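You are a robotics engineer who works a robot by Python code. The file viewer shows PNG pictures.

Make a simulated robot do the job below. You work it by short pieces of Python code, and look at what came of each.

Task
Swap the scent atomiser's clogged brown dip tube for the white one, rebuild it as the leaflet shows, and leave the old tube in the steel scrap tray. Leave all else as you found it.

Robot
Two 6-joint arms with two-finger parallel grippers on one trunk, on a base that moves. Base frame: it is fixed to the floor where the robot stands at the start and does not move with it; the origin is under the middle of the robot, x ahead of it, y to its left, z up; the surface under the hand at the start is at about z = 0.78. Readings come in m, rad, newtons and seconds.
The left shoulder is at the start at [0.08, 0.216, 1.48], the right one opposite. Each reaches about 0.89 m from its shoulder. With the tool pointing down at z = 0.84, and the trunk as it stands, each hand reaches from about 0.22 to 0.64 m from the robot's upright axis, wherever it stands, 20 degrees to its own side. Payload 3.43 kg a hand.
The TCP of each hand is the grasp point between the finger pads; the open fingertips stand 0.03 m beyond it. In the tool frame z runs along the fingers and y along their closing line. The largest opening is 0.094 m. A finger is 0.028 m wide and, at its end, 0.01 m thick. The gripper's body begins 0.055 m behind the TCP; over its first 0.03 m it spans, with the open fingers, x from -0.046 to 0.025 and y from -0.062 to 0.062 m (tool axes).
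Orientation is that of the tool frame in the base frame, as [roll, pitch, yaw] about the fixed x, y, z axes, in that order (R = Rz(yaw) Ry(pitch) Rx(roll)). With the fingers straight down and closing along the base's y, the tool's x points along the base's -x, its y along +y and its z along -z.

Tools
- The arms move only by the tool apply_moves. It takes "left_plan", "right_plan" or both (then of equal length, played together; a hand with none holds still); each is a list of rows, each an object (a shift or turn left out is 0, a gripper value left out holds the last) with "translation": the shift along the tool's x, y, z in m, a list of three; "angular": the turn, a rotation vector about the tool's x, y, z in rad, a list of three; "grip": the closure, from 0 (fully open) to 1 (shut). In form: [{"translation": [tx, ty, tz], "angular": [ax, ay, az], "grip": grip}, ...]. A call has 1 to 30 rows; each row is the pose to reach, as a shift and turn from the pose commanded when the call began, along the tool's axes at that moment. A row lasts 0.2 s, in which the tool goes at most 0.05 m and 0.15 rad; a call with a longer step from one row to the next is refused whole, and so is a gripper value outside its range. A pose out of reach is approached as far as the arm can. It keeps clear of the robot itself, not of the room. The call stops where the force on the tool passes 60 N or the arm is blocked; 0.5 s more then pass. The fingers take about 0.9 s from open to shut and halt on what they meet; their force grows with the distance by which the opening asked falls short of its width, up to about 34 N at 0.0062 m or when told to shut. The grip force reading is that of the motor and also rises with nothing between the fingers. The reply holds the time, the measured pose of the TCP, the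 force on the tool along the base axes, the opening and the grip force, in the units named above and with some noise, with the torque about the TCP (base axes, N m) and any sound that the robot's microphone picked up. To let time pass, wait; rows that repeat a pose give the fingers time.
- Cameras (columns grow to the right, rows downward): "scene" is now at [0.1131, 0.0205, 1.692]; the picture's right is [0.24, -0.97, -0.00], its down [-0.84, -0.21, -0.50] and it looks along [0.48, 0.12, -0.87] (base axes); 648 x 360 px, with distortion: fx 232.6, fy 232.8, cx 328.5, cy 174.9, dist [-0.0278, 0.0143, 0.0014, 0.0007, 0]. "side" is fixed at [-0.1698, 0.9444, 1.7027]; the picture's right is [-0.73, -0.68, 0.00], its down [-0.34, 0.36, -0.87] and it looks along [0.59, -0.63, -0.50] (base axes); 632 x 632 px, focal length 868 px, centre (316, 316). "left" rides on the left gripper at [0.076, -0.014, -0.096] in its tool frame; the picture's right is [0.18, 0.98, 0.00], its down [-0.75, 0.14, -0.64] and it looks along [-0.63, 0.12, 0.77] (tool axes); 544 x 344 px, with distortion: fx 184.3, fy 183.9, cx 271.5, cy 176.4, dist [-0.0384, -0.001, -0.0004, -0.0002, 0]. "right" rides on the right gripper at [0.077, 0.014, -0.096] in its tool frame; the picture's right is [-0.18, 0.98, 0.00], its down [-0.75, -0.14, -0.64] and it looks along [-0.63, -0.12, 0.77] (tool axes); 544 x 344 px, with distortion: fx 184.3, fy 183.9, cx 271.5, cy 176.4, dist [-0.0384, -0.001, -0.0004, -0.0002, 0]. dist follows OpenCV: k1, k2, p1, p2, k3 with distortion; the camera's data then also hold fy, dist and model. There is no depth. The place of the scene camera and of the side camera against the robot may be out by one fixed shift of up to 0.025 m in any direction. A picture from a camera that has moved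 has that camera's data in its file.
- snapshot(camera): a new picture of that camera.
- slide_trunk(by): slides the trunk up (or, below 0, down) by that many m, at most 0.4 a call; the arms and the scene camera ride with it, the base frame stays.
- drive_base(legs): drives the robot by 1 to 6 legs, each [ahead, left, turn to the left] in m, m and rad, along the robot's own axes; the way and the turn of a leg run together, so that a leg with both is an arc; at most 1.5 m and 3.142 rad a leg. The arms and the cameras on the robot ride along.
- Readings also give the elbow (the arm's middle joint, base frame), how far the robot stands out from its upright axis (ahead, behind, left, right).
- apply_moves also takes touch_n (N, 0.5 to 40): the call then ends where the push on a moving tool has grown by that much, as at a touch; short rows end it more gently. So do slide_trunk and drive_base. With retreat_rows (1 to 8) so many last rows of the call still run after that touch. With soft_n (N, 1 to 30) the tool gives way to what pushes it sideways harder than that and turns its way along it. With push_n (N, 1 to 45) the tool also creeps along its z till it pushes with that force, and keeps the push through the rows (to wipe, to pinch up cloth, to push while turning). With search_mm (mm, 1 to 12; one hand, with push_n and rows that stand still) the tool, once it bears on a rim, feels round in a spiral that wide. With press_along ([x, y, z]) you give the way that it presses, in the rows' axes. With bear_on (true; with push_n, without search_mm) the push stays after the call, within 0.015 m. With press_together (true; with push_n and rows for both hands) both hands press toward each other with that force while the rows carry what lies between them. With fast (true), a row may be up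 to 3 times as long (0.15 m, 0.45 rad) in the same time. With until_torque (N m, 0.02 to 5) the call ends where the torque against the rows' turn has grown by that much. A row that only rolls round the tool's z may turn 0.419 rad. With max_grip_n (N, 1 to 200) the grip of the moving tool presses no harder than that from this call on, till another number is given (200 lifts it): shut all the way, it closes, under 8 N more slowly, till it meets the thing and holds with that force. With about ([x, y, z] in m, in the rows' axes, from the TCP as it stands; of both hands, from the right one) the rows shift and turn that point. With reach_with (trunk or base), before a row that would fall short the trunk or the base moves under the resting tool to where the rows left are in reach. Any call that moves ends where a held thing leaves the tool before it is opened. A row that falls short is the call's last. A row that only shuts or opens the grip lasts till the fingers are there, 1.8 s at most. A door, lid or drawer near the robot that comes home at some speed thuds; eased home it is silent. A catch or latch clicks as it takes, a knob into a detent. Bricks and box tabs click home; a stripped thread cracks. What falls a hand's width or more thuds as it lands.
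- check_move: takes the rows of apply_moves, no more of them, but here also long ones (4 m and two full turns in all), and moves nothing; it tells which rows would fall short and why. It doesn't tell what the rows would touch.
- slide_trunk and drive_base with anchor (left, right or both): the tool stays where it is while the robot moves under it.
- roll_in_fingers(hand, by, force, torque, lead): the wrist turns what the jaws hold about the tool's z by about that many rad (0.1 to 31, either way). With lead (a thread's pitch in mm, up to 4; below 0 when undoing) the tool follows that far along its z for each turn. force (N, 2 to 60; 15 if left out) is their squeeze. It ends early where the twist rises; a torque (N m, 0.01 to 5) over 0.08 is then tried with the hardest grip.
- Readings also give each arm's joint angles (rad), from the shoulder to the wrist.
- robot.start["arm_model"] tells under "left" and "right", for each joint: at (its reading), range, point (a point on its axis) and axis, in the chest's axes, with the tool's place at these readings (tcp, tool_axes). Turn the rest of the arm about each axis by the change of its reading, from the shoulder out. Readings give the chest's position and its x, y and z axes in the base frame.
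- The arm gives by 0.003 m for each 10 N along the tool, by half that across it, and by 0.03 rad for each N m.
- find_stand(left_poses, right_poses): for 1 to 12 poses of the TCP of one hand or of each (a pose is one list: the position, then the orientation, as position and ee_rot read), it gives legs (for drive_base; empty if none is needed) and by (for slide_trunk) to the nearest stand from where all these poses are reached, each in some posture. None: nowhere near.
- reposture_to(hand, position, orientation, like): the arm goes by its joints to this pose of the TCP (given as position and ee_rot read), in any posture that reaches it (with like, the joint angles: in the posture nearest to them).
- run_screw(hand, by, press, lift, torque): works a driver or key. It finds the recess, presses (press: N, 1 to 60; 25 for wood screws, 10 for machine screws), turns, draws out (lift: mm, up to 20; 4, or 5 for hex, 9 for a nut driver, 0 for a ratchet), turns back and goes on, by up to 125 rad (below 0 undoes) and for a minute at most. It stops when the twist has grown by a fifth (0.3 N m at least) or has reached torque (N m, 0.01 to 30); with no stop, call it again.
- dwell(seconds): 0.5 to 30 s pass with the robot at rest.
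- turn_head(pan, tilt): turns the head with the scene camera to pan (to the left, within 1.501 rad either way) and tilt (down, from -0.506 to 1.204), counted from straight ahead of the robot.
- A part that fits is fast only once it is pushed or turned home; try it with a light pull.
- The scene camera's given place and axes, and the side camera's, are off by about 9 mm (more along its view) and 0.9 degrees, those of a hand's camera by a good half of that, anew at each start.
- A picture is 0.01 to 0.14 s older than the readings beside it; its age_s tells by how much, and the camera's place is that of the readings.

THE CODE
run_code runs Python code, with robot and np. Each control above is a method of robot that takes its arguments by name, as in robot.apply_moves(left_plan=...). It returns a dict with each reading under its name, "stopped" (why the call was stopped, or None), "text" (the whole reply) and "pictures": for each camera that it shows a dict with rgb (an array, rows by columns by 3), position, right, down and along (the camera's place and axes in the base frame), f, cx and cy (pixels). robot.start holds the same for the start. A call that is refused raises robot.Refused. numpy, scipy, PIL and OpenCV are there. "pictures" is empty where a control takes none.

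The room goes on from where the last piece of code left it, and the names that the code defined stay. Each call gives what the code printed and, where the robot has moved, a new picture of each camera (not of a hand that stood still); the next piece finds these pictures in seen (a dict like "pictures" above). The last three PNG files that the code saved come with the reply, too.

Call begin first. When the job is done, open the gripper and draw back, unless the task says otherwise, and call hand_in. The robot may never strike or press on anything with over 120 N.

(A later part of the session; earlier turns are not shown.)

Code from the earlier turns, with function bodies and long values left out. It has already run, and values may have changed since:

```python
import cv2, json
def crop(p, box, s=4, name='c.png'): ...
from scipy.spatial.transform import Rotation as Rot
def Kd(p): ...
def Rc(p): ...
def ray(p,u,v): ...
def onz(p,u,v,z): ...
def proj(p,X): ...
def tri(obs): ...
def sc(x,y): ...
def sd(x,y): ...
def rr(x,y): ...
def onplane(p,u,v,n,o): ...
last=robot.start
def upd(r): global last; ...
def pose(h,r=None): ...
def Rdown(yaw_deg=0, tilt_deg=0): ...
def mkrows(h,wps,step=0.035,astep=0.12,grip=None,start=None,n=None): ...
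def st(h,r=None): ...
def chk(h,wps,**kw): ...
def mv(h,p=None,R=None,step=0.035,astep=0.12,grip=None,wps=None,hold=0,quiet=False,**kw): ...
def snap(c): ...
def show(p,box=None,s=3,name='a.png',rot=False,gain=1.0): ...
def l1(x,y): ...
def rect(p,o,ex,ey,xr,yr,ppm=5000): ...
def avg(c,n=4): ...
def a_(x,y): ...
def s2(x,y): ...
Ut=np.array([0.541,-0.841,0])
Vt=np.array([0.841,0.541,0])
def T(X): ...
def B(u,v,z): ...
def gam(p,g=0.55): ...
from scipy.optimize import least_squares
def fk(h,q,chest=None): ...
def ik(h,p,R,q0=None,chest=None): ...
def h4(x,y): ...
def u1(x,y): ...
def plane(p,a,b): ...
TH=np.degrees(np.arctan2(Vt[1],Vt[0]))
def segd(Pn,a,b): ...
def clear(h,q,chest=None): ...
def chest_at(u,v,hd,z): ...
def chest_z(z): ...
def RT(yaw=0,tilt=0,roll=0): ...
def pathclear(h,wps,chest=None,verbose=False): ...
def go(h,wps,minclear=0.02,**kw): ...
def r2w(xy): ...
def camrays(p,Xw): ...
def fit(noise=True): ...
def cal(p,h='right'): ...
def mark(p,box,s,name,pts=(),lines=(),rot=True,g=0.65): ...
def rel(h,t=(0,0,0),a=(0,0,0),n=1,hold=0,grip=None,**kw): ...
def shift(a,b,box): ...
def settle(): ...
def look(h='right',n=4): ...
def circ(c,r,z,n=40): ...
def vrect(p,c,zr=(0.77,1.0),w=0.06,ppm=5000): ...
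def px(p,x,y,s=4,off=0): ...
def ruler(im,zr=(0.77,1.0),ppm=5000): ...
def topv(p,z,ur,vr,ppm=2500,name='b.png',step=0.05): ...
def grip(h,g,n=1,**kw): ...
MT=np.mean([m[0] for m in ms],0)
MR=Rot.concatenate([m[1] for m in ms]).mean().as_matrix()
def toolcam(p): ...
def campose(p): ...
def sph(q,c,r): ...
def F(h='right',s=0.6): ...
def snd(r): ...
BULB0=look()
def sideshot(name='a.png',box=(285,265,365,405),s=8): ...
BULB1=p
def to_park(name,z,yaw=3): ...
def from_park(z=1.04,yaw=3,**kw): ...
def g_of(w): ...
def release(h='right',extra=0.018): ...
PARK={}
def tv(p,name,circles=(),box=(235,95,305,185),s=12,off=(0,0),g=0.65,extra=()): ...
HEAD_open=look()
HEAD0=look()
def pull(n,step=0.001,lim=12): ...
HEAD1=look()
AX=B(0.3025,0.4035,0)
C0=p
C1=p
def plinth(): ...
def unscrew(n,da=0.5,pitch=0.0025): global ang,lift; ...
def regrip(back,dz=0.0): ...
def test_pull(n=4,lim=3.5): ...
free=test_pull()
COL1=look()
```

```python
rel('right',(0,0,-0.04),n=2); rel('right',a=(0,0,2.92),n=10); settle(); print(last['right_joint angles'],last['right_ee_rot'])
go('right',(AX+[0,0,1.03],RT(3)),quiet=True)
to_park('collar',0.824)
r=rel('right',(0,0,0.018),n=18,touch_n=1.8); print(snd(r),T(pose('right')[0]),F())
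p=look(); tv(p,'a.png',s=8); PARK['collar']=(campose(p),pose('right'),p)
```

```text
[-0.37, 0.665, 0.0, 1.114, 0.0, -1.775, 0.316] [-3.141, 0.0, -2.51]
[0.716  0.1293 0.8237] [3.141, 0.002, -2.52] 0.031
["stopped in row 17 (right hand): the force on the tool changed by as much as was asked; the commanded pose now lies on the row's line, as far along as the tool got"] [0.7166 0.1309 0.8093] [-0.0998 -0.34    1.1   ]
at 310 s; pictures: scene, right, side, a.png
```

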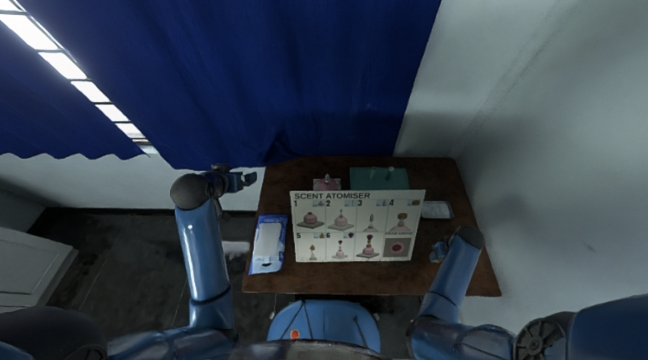

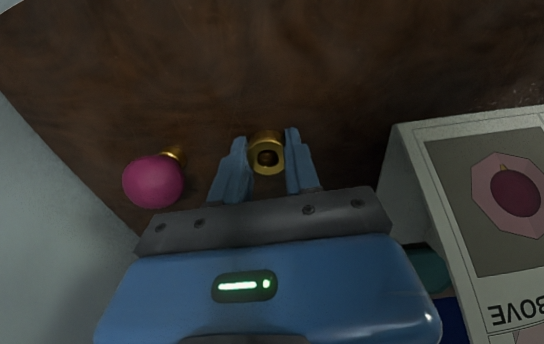

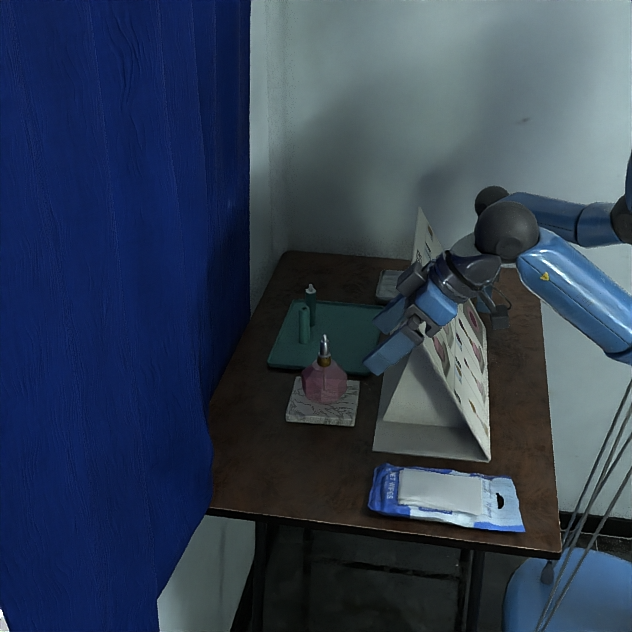

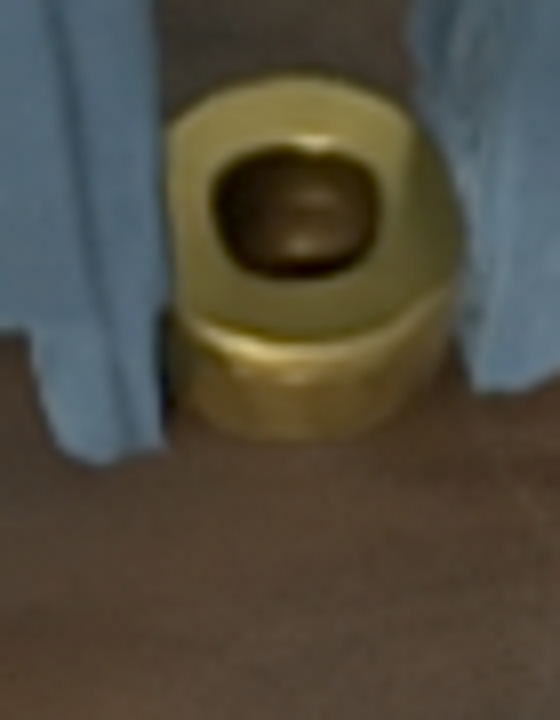

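```python
rel('right',(0,0,-0.0006)); r=release(extra=0.016); print(snd(r),last['right_opening']); p1=look(); PARK['collar_open']=p1
tv(p1,'a.png',s=7)
rel('right',(0,0,-0.05),n=4); settle()
from_park(0.98,grip=g_of(0.04))
go('right',(AX+[0,0,0.925],RT(3)),step=0.02); settle(); p=look(); print(T(p['tcp']),T(campose(p)[0]))
zt=campose(p)[0][2]
tv(p,'c.png',[(0.011,zt-0.888),(0.0075,zt-0.915)],box=(235,105,305,190),s=11)
```

```text
[] 0.0472
[0.301  0.4055 0.9819] [-3.136, 0.006, -2.521] 0.04
right t 322.6 p [ 0.6997 -0.0034  0.9243] rot [ 3.136 -0.005 -2.521] F [0.0, 0.0, 0.1] M [0.01, -0.01, -0.03] open 0.04 gf 0.1 stopped None
[0.3052 0.4018 0.9244] [0.3036 0.4018 0.9249]
at 323 s; pictures: scene, right, side, a.png, c.png
```

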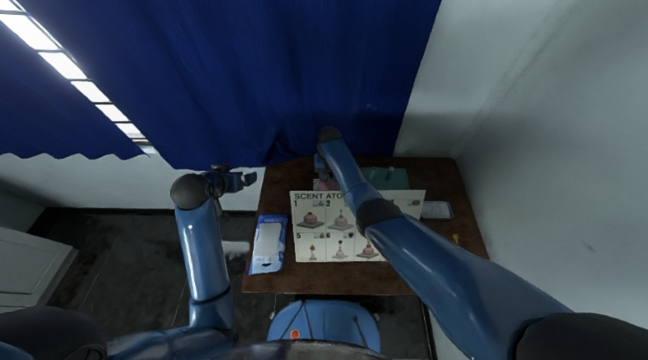

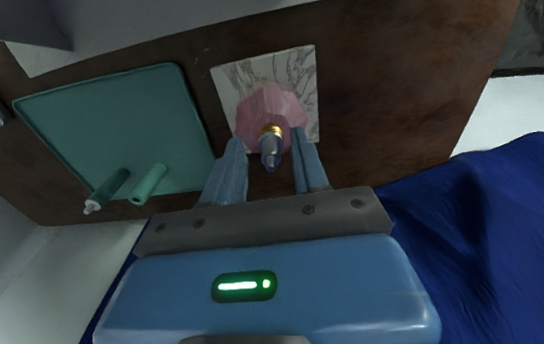

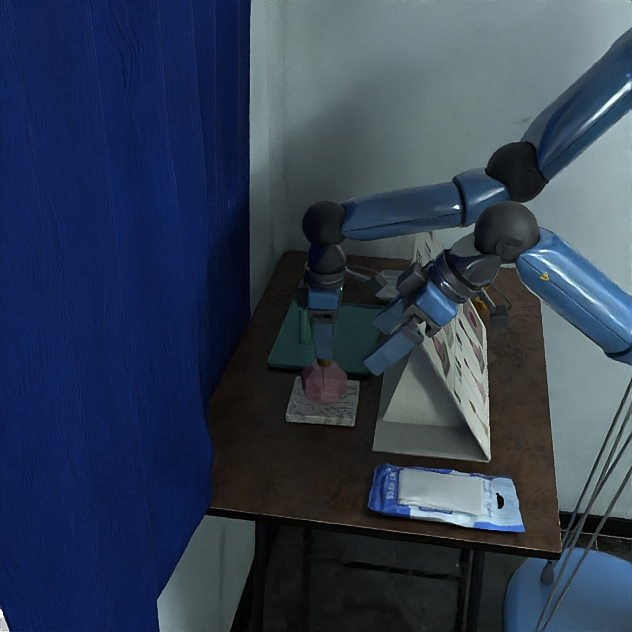

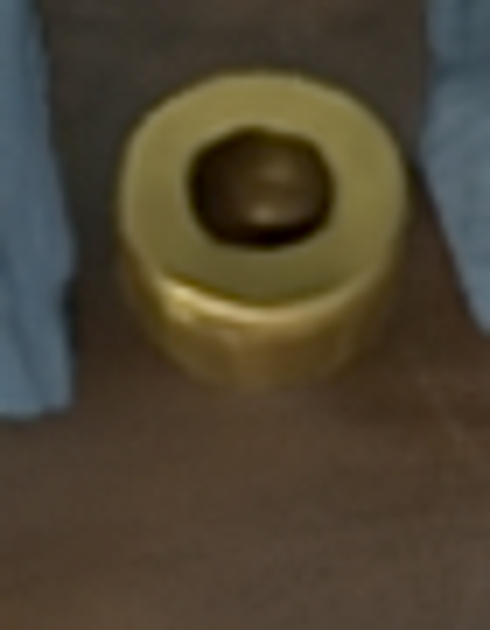

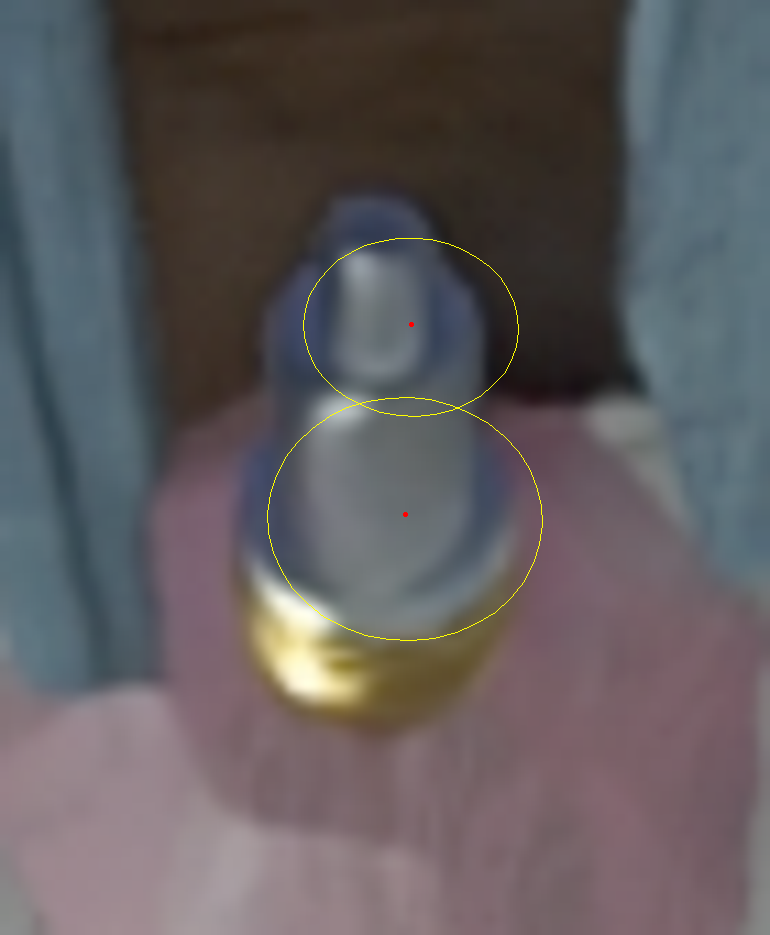

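```python
from scipy.ndimage import map_coordinates, gaussian_filter
def norm_img(p):
    g=np.log(cv2.cvtColor(p['rgb'],cv2.COLOR_RGB2GRAY).astype(float)+8)
    h=gaussian_filter(g,0.8)-gaussian_filter(g,3.0)
    return h/np.sqrt(gaussian_filter(h*h,5)+0.02**2)
def projRT(p,pos,Rw,X):
    c=(X-pos)@Rw; x=c[:,0]/c[:,2];y=c[:,1]/c[:,2];K,d=Kd(p); r2=x*x+y*y;f=1+d[0]*r2+d[1]*r2*r2
    return (x*f+2*d[2]*x*y+d[3]*(r2+2*x*x))*K[0,0]+K[0,2],(y*f+d[2]*(r2+2*y*y)+2*d[3]*x*y)*K[1,1]+K[1,2]
gm=np.full((344,544),255,np.uint8); cv2.fillPoly(gm,[np.array([(60,344),(120,205),(185,190),(205,135),(250,115),(320,112),(360,175),(410,190),(470,344)])],0); gm[:4]=0; gm[:,:4]=0; gm[:,-4:]=0
PC=B(0.3033,0.4035,0); pa=np.radians(TH+2.9); pe1=np.array([np.sin(pa),-np.cos(pa),0]); pe2=np.array([np.cos(pa),np.sin(pa),0])
gg=np.arange(-0.063,0.0631,0.001); GX=np.array([PC+a*pe1+b*pe2+[0,0,0.797] for a in gg for b in gg])
def vis(p):
    u,v=projRT(p,p['position'],Rc(p).T,GX); m=gm.copy()
    hull=np.vstack([proj(p,np.array(circ(PC,r,z))) for r,z in [(0.03,0.797),(0.043,0.812),(0.043,0.85),(0.02,0.89),(0.02,0.95)]])
    cv2.fillConvexPoly(m,cv2.convexHull(hull.astype(np.int32)),0)
    return map_coordinates(m,[v,u],order=0)>0
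def locate(p,ref=None,verbose=True):
    ref=ref or C0
    X=GX[vis(p)&vis(ref)]; u,v=projRT(ref,ref['position'],Rc(ref).T,X); a=map_coordinates(norm_img(ref),[v,u],order=1)
    I=norm_img(p); t0,R0=campose(p)
    if 'tcp' in p:
        t0=(t0+p['tcp'])/2; R0=Rot.from_matrix([R0,p['R']]).mean().as_matrix()
    def f(x):
        R=Rot.from_rotvec(x[3:]).as_matrix()@R0; u,v=projRT(p,t0+x[:3]+R@MT,R@MR,X)
        return np.r_[(map_coordinates(I,[v,u],order=1)-a)*0.25,x[:3]/0.001,x[3:]/0.0015]
    s=least_squares(f,np.zeros(6),x_scale=1e-3,diff_step=None,loss='soft_l1',f_scale=1.0,jac='3-point')
    t=t0+s.x[:3]; R=Rot.from_rotvec(s.x[3:]).as_matrix()@R0
    u,v=projRT(p,t+R@MT,R@MR,X); cc=np.corrcoef(map_coordinates(I,[v,u],order=1),a)[0,1]
    if verbose: print('loc',T(t),'tilt',(np.array([R[:,2]@Ut,R[:,2]@Vt])*1000).round(1),'cc %.2f n %d'%(cc,len(X)),'read',T(t0))
    return t,R
for n,q in dict(C0=C0,C1=C1,BULB0=BULB0,BULB1=BULB1,HEAD_open=HEAD_open,HEAD0=HEAD0,HEAD1=HEAD1,COL1=COL1,now=p).items(): print(n,end=' '); locate(q)
```

```text
C0 loc [0.3027 0.4039 0.9049] tilt [2.5 0.2] cc 1.00 n 5185 read [0.303  0.4046 0.9047]
C1 loc [0.3025 0.4035 0.9046] tilt [-1.1 -2.8] cc 0.85 n 2500 read [0.3027 0.4035 0.9045]
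BULB0 loc [0.3023 0.4037 0.988 ] tilt [ 0.2 -5.7] cc 0.94 n 5090 read [0.3027 0.4035 0.9886]
BULB1 loc [0.3027 0.4027 1.0314] tilt [ 0.  -3.5] cc 0.92 n 5057 read [0.3027 0.4027 1.0317]
HEAD_open loc [0.3029 0.4034 0.9491] tilt [-4.5 -1.1] cc 0.97 n 5129 read [0.3021 0.4026 0.9491]
HEAD0 loc [0.3023 0.4027 0.9485] tilt [-0.  -4.7] cc 0.97 n 5105 read [0.302  0.403  0.9489]
HEAD1 loc [0.3019 0.402  0.9797] tilt [-1.5 -3.9] cc 0.95 n 5089 read [0.3023 0.4019 0.9799]
COL1 loc [0.3031 0.4045 0.9738] tilt [0.3 1. ] cc 0.97 n 921 read [0.3025 0.4044 0.9744]
now loc [0.3048 0.4022 0.9249] tilt [-4.7 -4.8] cc 0.98 n 5142 read [0.3044 0.4018 0.9247]
at 323 s; pictures: none, as the robot has not moved
```

```python
AX=B(0.3027,0.4036,0)
def align(target,Rt,tol=0.00045,n=5,tip=(0,0,0),ztol=0.001,gain=0.85):
    # bring the tool point 'tip' (tool frame) onto target, orientation Rt
    tip=np.array(tip,float)
    for i in range(n):
        p=look(n=3); t,R=locate(p); e=target-(t+R@tip); a=Rot.from_matrix(R.T@Rt).as_rotvec()
        if (np.linalg.norm(e[:2])<tol and abs(e[2])<ztol and np.linalg.norm(a[:2])<0.005) or i==n-1: break
        a=a*(0.8 if np.linalg.norm(a)>0.003 else 0)
        d=R.T@e*gain-np.cross(a,tip)
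        rel('right',d,a); settle()
    print('  err mm',(np.array([e@Ut,e@Vt,e[2]])*1000).round(2)); return p,t,R
p,t,R=align(AX+[0,0,0.925],RT(3))
tv(p,'c.png',[(0.011,t[2]-0.888),(0.0075,t[2]-0.915)],box=(235,105,305,190),s=8)
DP0=avg('side',6)
r=grip('right',1.0,max_grip_n=16); print(F(),last['right_opening'],last['right_grasp_force'],snd(r))
PUMP0=look(); locate(PUMP0)
pull(5,lim=8)
d=sideshot()
```

```text
loc [0.3047 0.4022 0.925 ] tilt [-4.7 -4.8] cc 0.98 n 5142 read [0.3044 0.4018 0.9247]
loc [0.3033 0.4031 0.9244] tilt [-4.9 -4.4] cc 0.98 n 5132 read [0.3031 0.4029 0.9239]
loc [0.3021 0.4033 0.9253] tilt [4.5 5.9] cc 0.98 n 5155 read [0.302  0.4039 0.9252]
loc [0.303  0.4038 0.9245] tilt [-1.1 -0.8] cc 0.98 n 5141 read [0.3023 0.4035 0.9239]
  err mm [-0.31 -0.26  0.49]
[0.074  0.2259 0.11  ] 0.0147 15.1 []
loc [0.3026 0.4036 0.9246] tilt [ 0.4 -2.6] cc 0.98 n 5121 read [0.302  0.4032 0.9237]
0 [0.3024 0.4039 0.9233] [-0.0192 -0.0114  0.13  ] [-0.01, 0.01, -0.02] 0.0147 [0.1252 0.0301] [] []
1 [0.3013 0.4028 0.925 ] [ 0.2247 -0.0019 -0.55  ] [-0.01, -0.03, 0.0] 0.0147 [0.1193 0.0309] [] []
2 [0.3027 0.4049 0.9267] [-0.0179  0.2494  0.03  ] [-0.01, 0.02, 0.01] 0.0147 [0.0947 0.0432] [] []
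3 [0.3024 0.4043 0.9273] [-0.0486  0.0907  0.05  ] [-0.02, 0.02, 0.02] 0.0147 [0.1026 0.0407] [] []
4 [0.3024 0.4048 0.93  ] [ 0.4999  0.1302 -0.08  ] [-0.06, 0.03, 0.0] 0.0147 [0.1055 0.0188] [] []
at 335 s; pictures: scene, right, side, c.png, a.png
```

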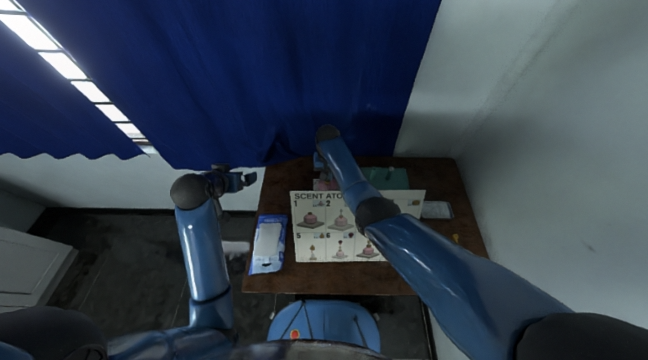

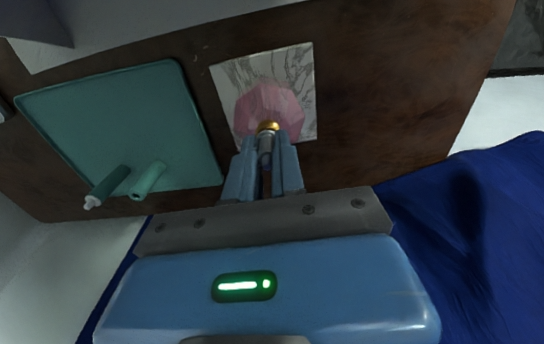

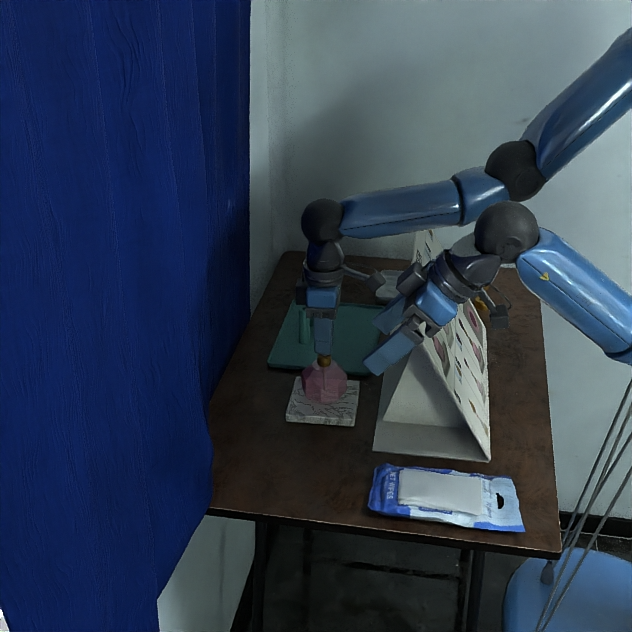

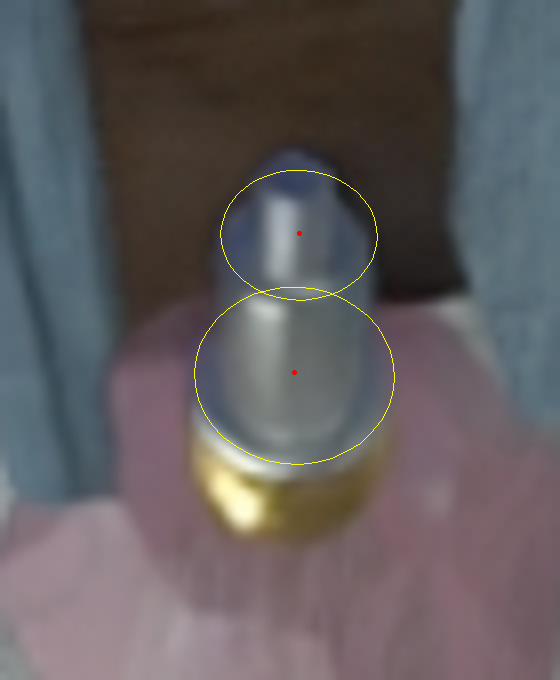

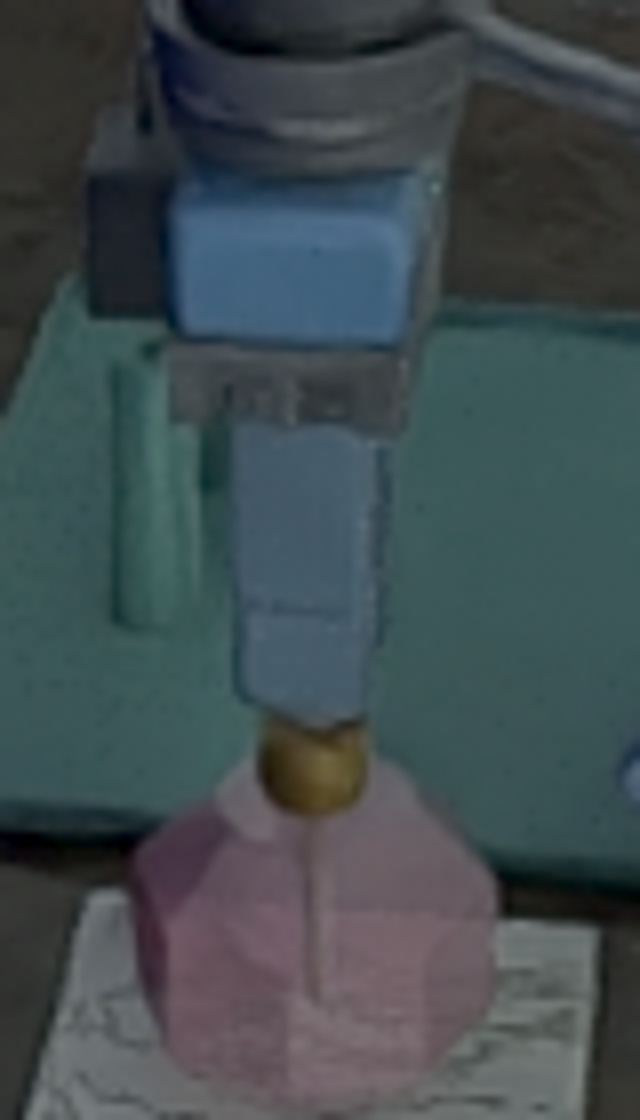

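```python
r=rel('right',(0,0,-0.012),n=6,touch_n=3); print(snd(r),F()); 
r=rel('right',(0,0,-0.018),n=4,touch_n=3); print(snd(r),F()); 
d=sideshot(); PUMP1=look(); locate(PUMP1); tv(PUMP1,'b.png',s=10)
```

```text
[] [-0.0031 -0.1526 -0.24  ]
[] [ 0.0704  0.4422 -0.24  ]
loc [0.3015 0.4035 0.9591] tilt [ 0.6 -1.9] cc 0.97 n 5117 read [0.3014 0.4037 0.9591]
at 339 s; pictures: scene, right, side, a.png, b.png
```

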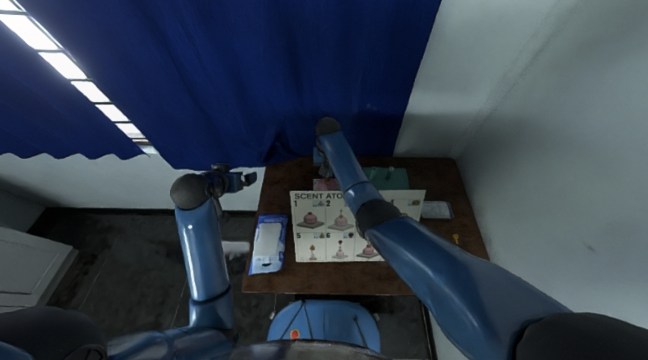

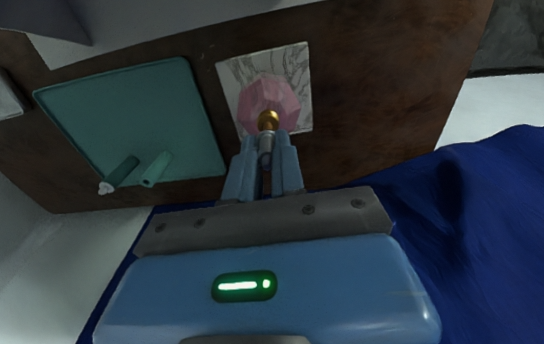

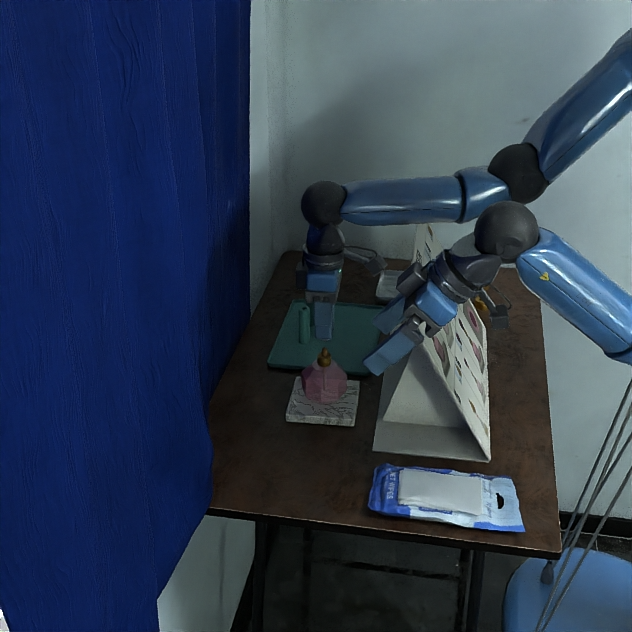

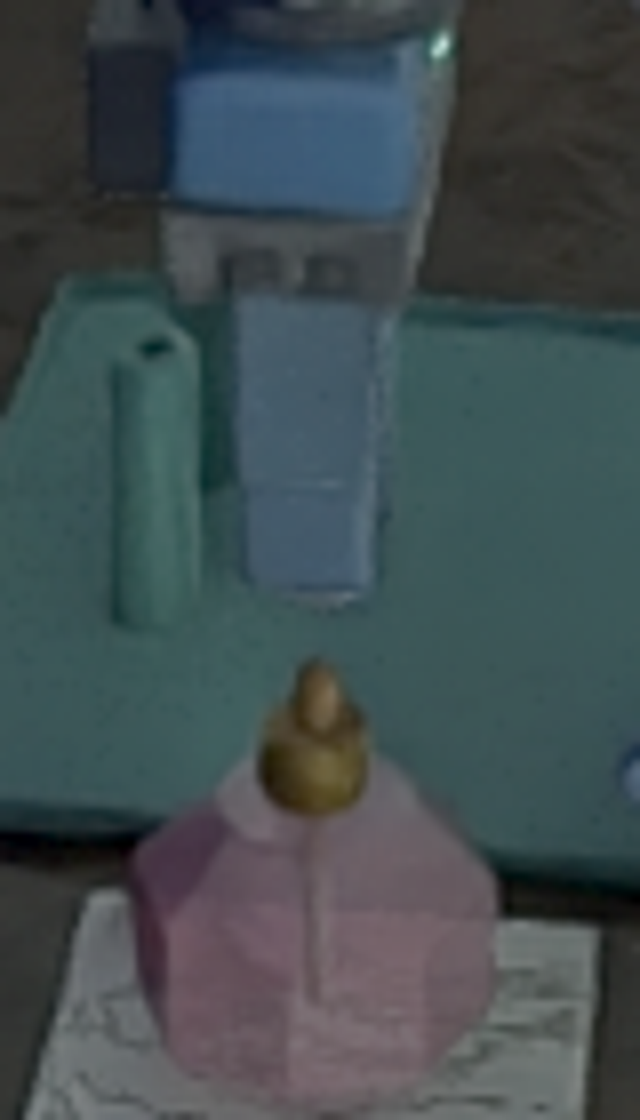

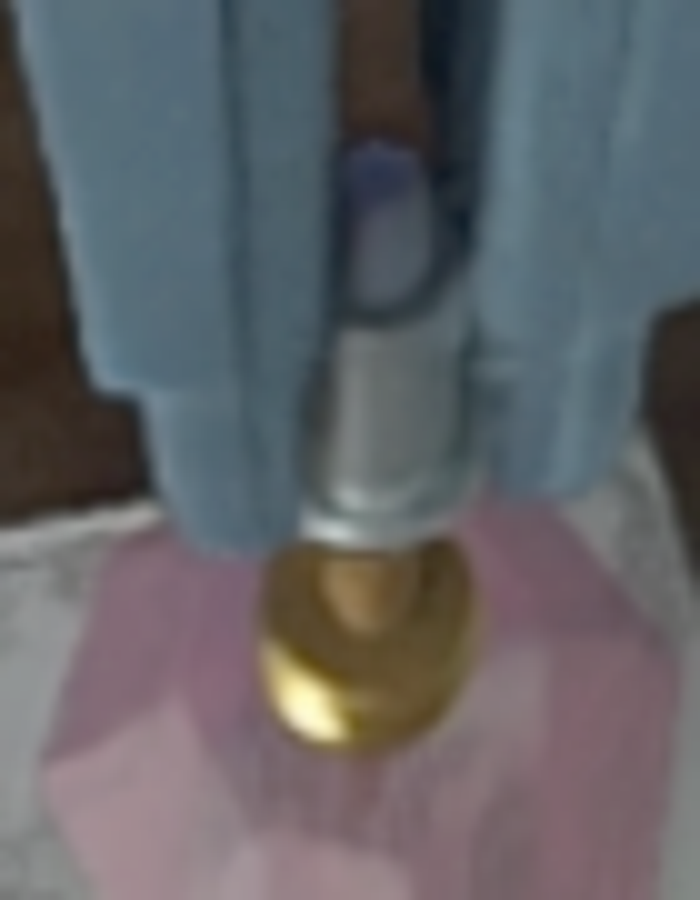

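```python
go('right',(AX+[0,0,1.03],RT(3)),quiet=True)
to_park('pump',0.83)
r=rel('right',(0,0,0.018),n=18,touch_n=1.8); print(snd(r),T(pose('right')[0]),F())
p=look(); tv(p,'a.png',s=8); PARK['pump']=(campose(p),pose('right'),p)
if r['stopped']:
    r=release(extra=0.018); print(snd(r),last['right_opening']); p1=look(); PARK['pump_open']=p1
    tv(p1,'b.png',s=8)
    rel('right',(0,0,-0.05),n=4); settle()
```

```text
[0.7152 0.2094 0.8304] [3.14, 0.001, -2.516] 0.0147
["stopped in row 14 (right hand): the force on the tool changed by as much as was asked; the commanded pose now lies on the row's line, as far along as the tool got"] [0.7154 0.209  0.8176] [ 0.3898 -0.4291  1.16  ]
[] 0.033
at 355 s; pictures: scene, right, side, a.png, b.png
```

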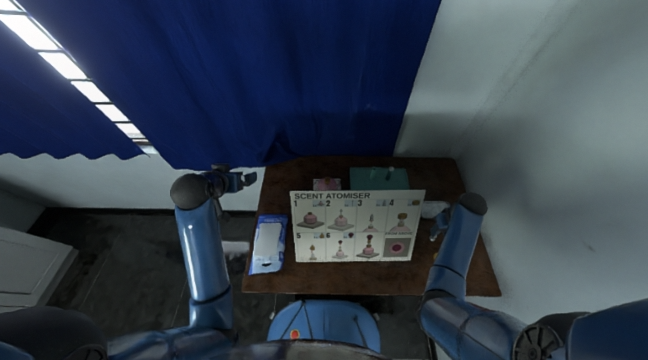

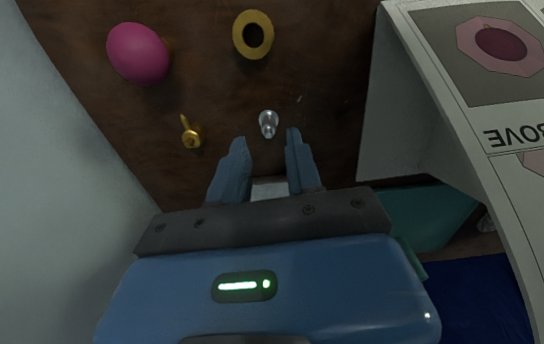

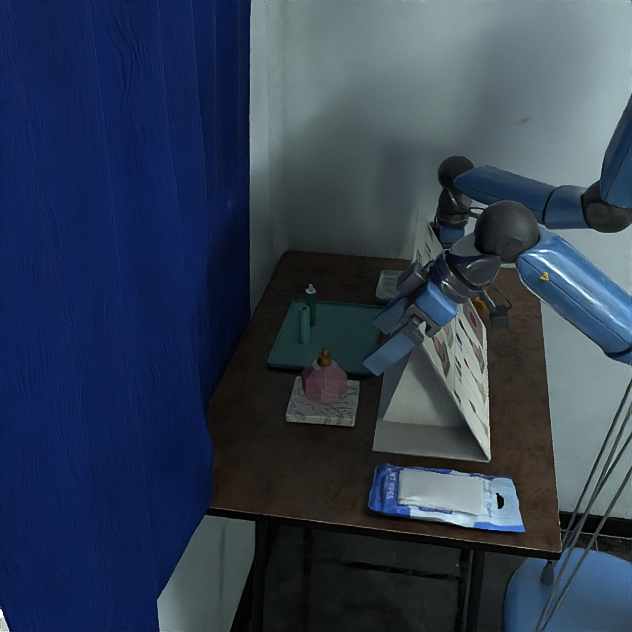

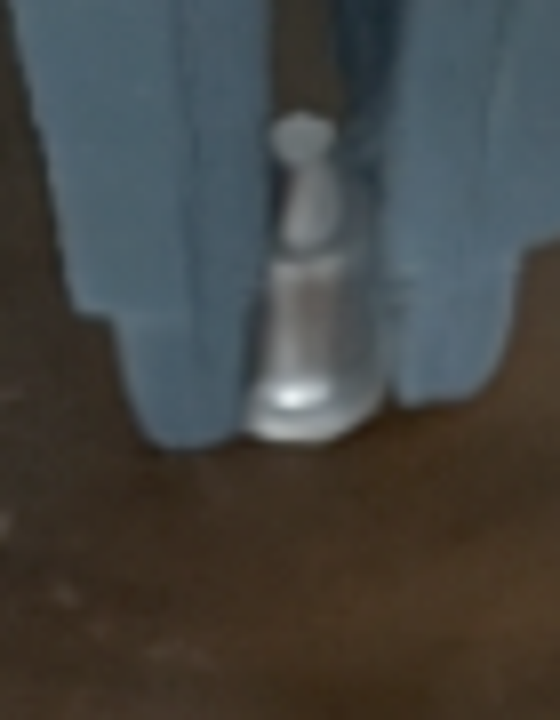

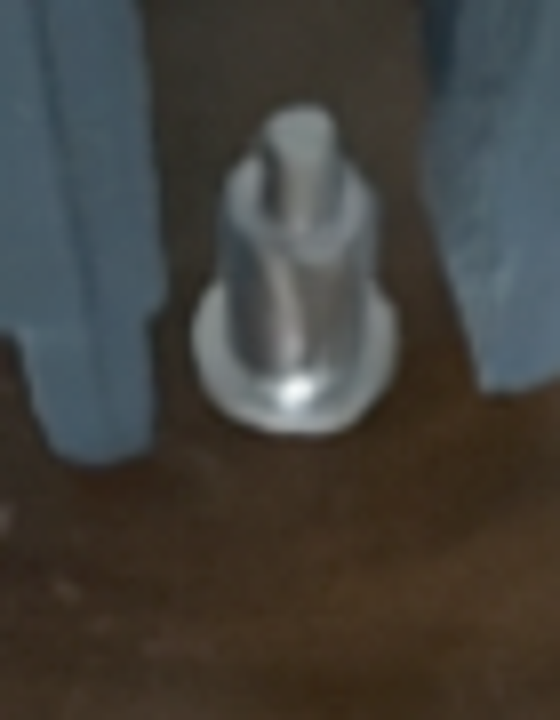

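```python
from_park(0.97,grip=g_of(0.032))
go('right',(AX+[0,0,0.919],RT(3)),step=0.02,quiet=True); settle()
p,t,R=align(AX+[0,0,0.9185],RT(3))
tv(p,'c.png',[(0.0107,t[2]-0.8865),(0.004,t[2]-0.899)],box=(240,105,300,175),s=13,g=0.55); BR_open=p
```

```text
[0.3038 0.4036 0.9694] [-3.136, -0.001, -2.526] 0.0319
loc [0.303  0.4048 0.9206] tilt [-6.8 -2.3] cc 0.98 n 5122 read [0.3034 0.4051 0.9199]
loc [0.3027 0.4048 0.9184] tilt [ 2.6 -2.5] cc 0.99 n 5134 read [0.3032 0.4048 0.918 ]
loc [0.3025 0.4031 0.9193] tilt [ 3.2 -3.2] cc 0.99 n 5138 read [0.3023 0.4037 0.9189]
loc [0.3027 0.4034 0.9184] tilt [-5.5  6.2] cc 0.98 n 5155 read [0.3031 0.4031 0.9175]
loc [0.3025 0.403  0.9188] tilt [ 1.1 -1.1] cc 0.99 n 5150 read [0.3027 0.4031 0.9172]
  err mm [ 0.21  0.59 -0.26]
at 367 s; pictures: scene, right, side, c.png
```

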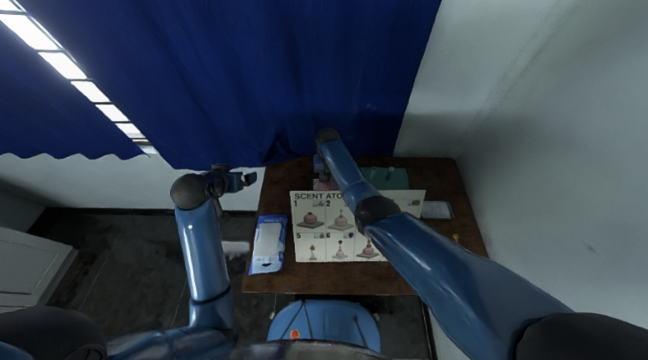

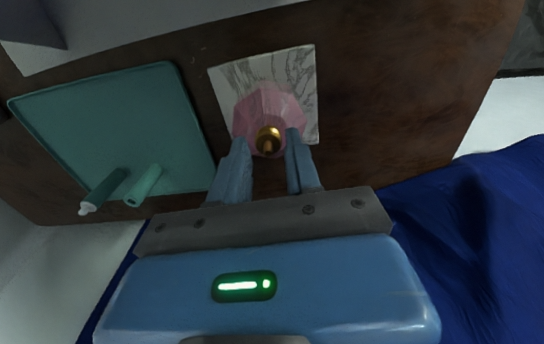

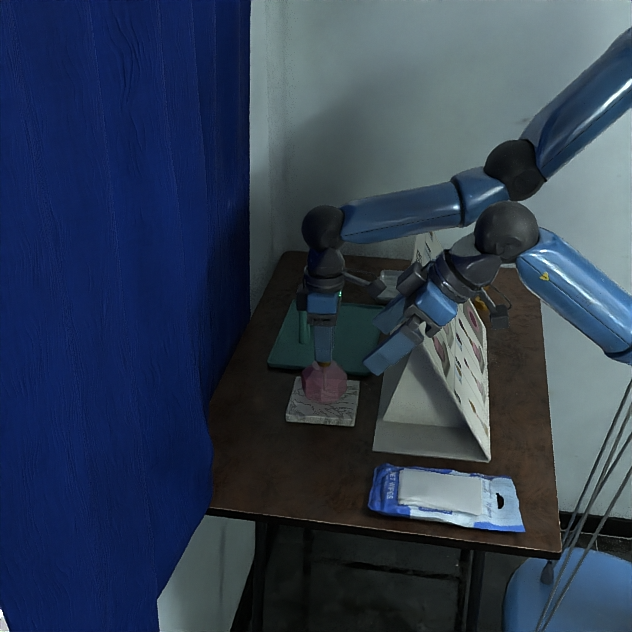

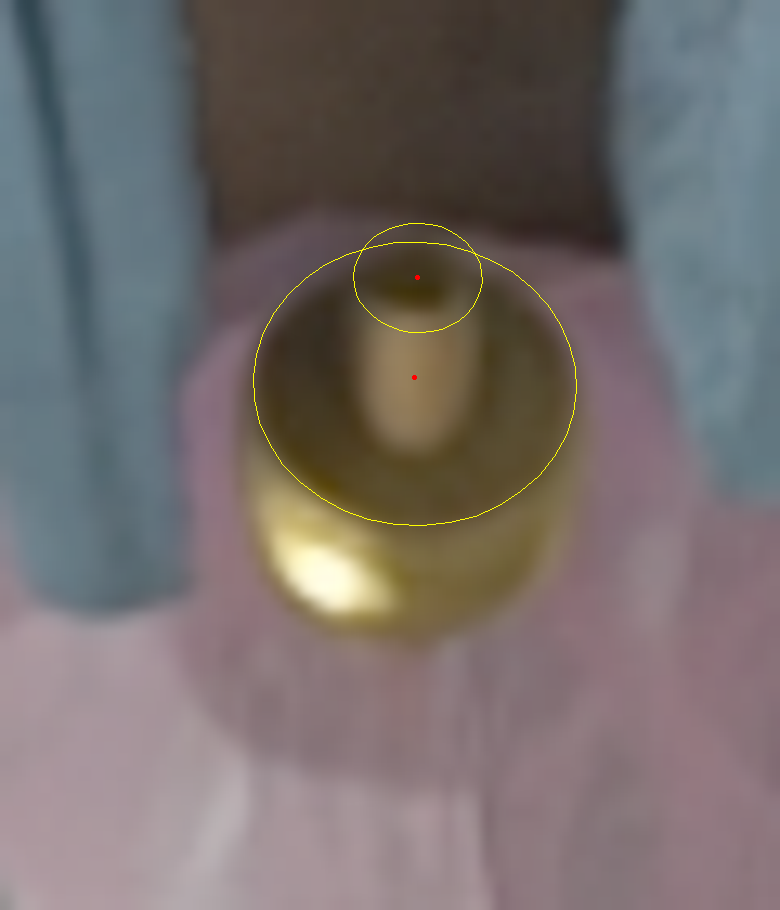

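```python
r=grip('right',1.0,max_grip_n=12); print(F(),last['right_opening'],last['right_grasp_force'],snd(r))
BR0=look(); locate(BR0)
pull(3,step=0.002,lim=8)
tv(look(),'c.png',box=(240,95,300,175),s=10,g=0.55)
d=sideshot()
```

```text
[ 0.0388  1.1878 -0.28  ] 0.0077 25.3 []
loc [0.3023 0.4035 0.9188] tilt [ 2.6 -0.4] cc 0.99 n 5127 read [0.3026 0.4036 0.9173]
0 [0.3025 0.4039 0.9202] [ 0.1024  0.6951 -0.03  ] [0.04, 0.0, 0.01] 0.0077 [0.084  0.0388] [] []
1 [0.3016 0.4027 0.9214] [0.0626 0.2451 0.14  ] [0.04, -0.01, -0.02] 0.0077 [0.0896 0.0521] [] []
2 [0.3024 0.4037 0.9247] [-0.48   0.178  0.02 ] [0.0, 0.04, 0.03] 0.0077 [0.0994 0.0383] [] []
at 374 s; pictures: scene, right, side, c.png, a.png
```

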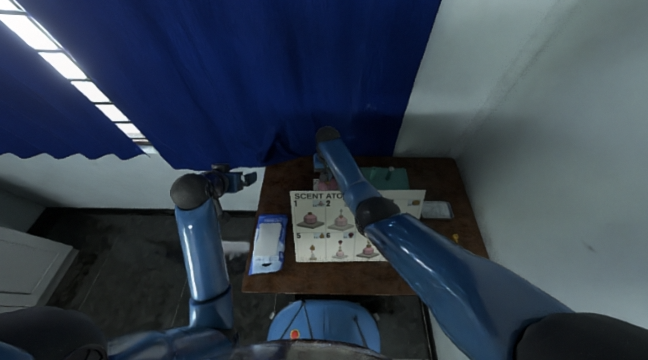

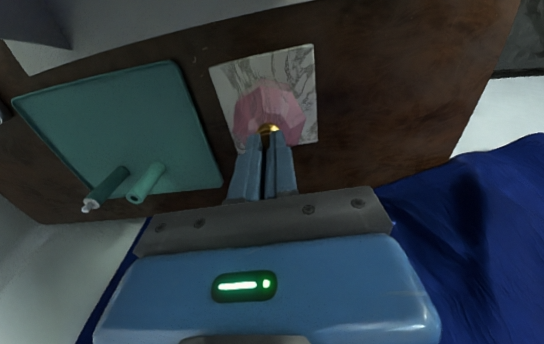

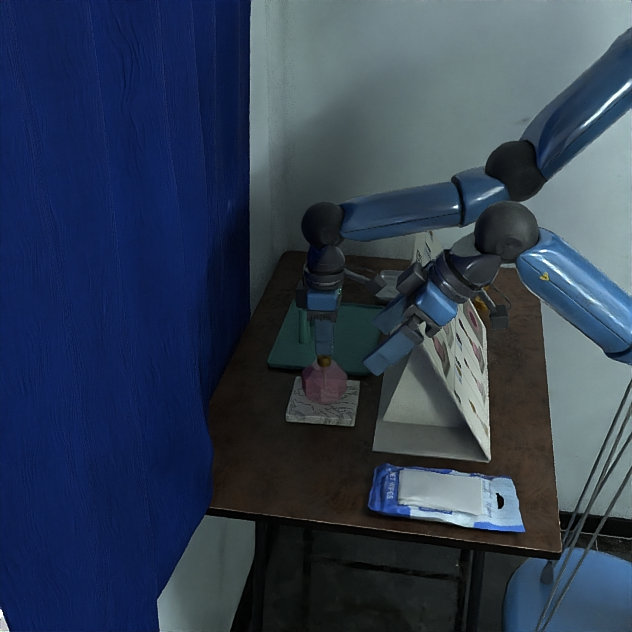

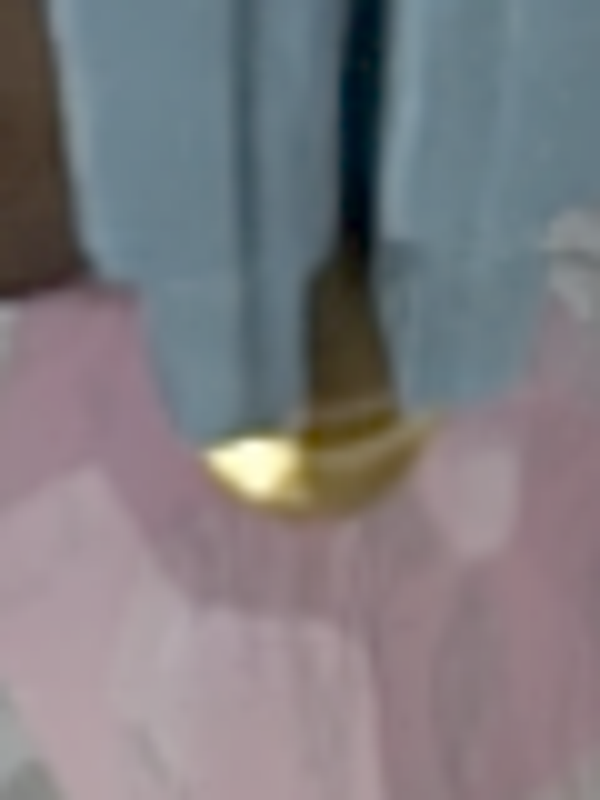

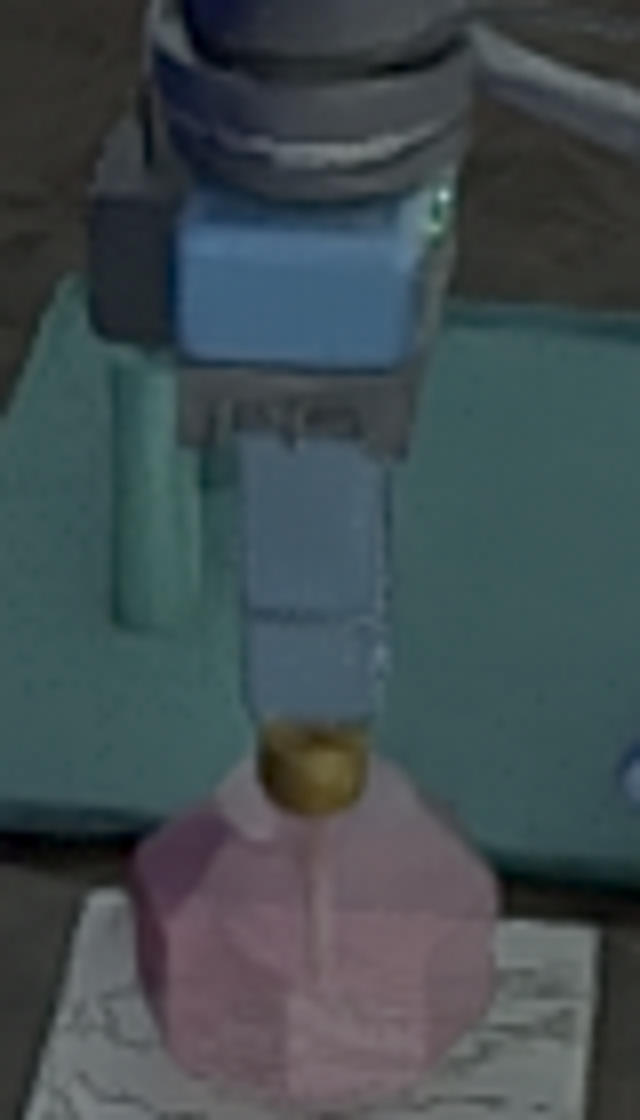

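```python
for i in range(3):
    r=rel('right',(0,0,-0.028),n=6,touch_n=3); print(snd(r),F().round(1),T(pose('right')[0]))
    if r['stopped']: break
BR1=look(n=6); t,R=locate(BR1)
tv(BR1,'c.png',box=(240,85,300,165),s=12,g=0.55,extra=[[np.array([0,0,0.03]),np.array([0,0,0.1068])]])
DB1=sideshot()
```

```text
[] [ 0.2  0.3 -0.2] [0.302  0.4019 0.9519]
[] [-0.1 -0.   0.2] [0.3021 0.4033 0.9806]
[] [ 0.1  0.5 -0.1] [0.3024 0.4038 1.0066]
loc [0.303  0.4036 1.0069] tilt [ 2.1 -2.5] cc 0.93 n 5070 read [0.3027 0.4039 1.0072]
at 380 s; pictures: scene, right, side, c.png, a.png
```

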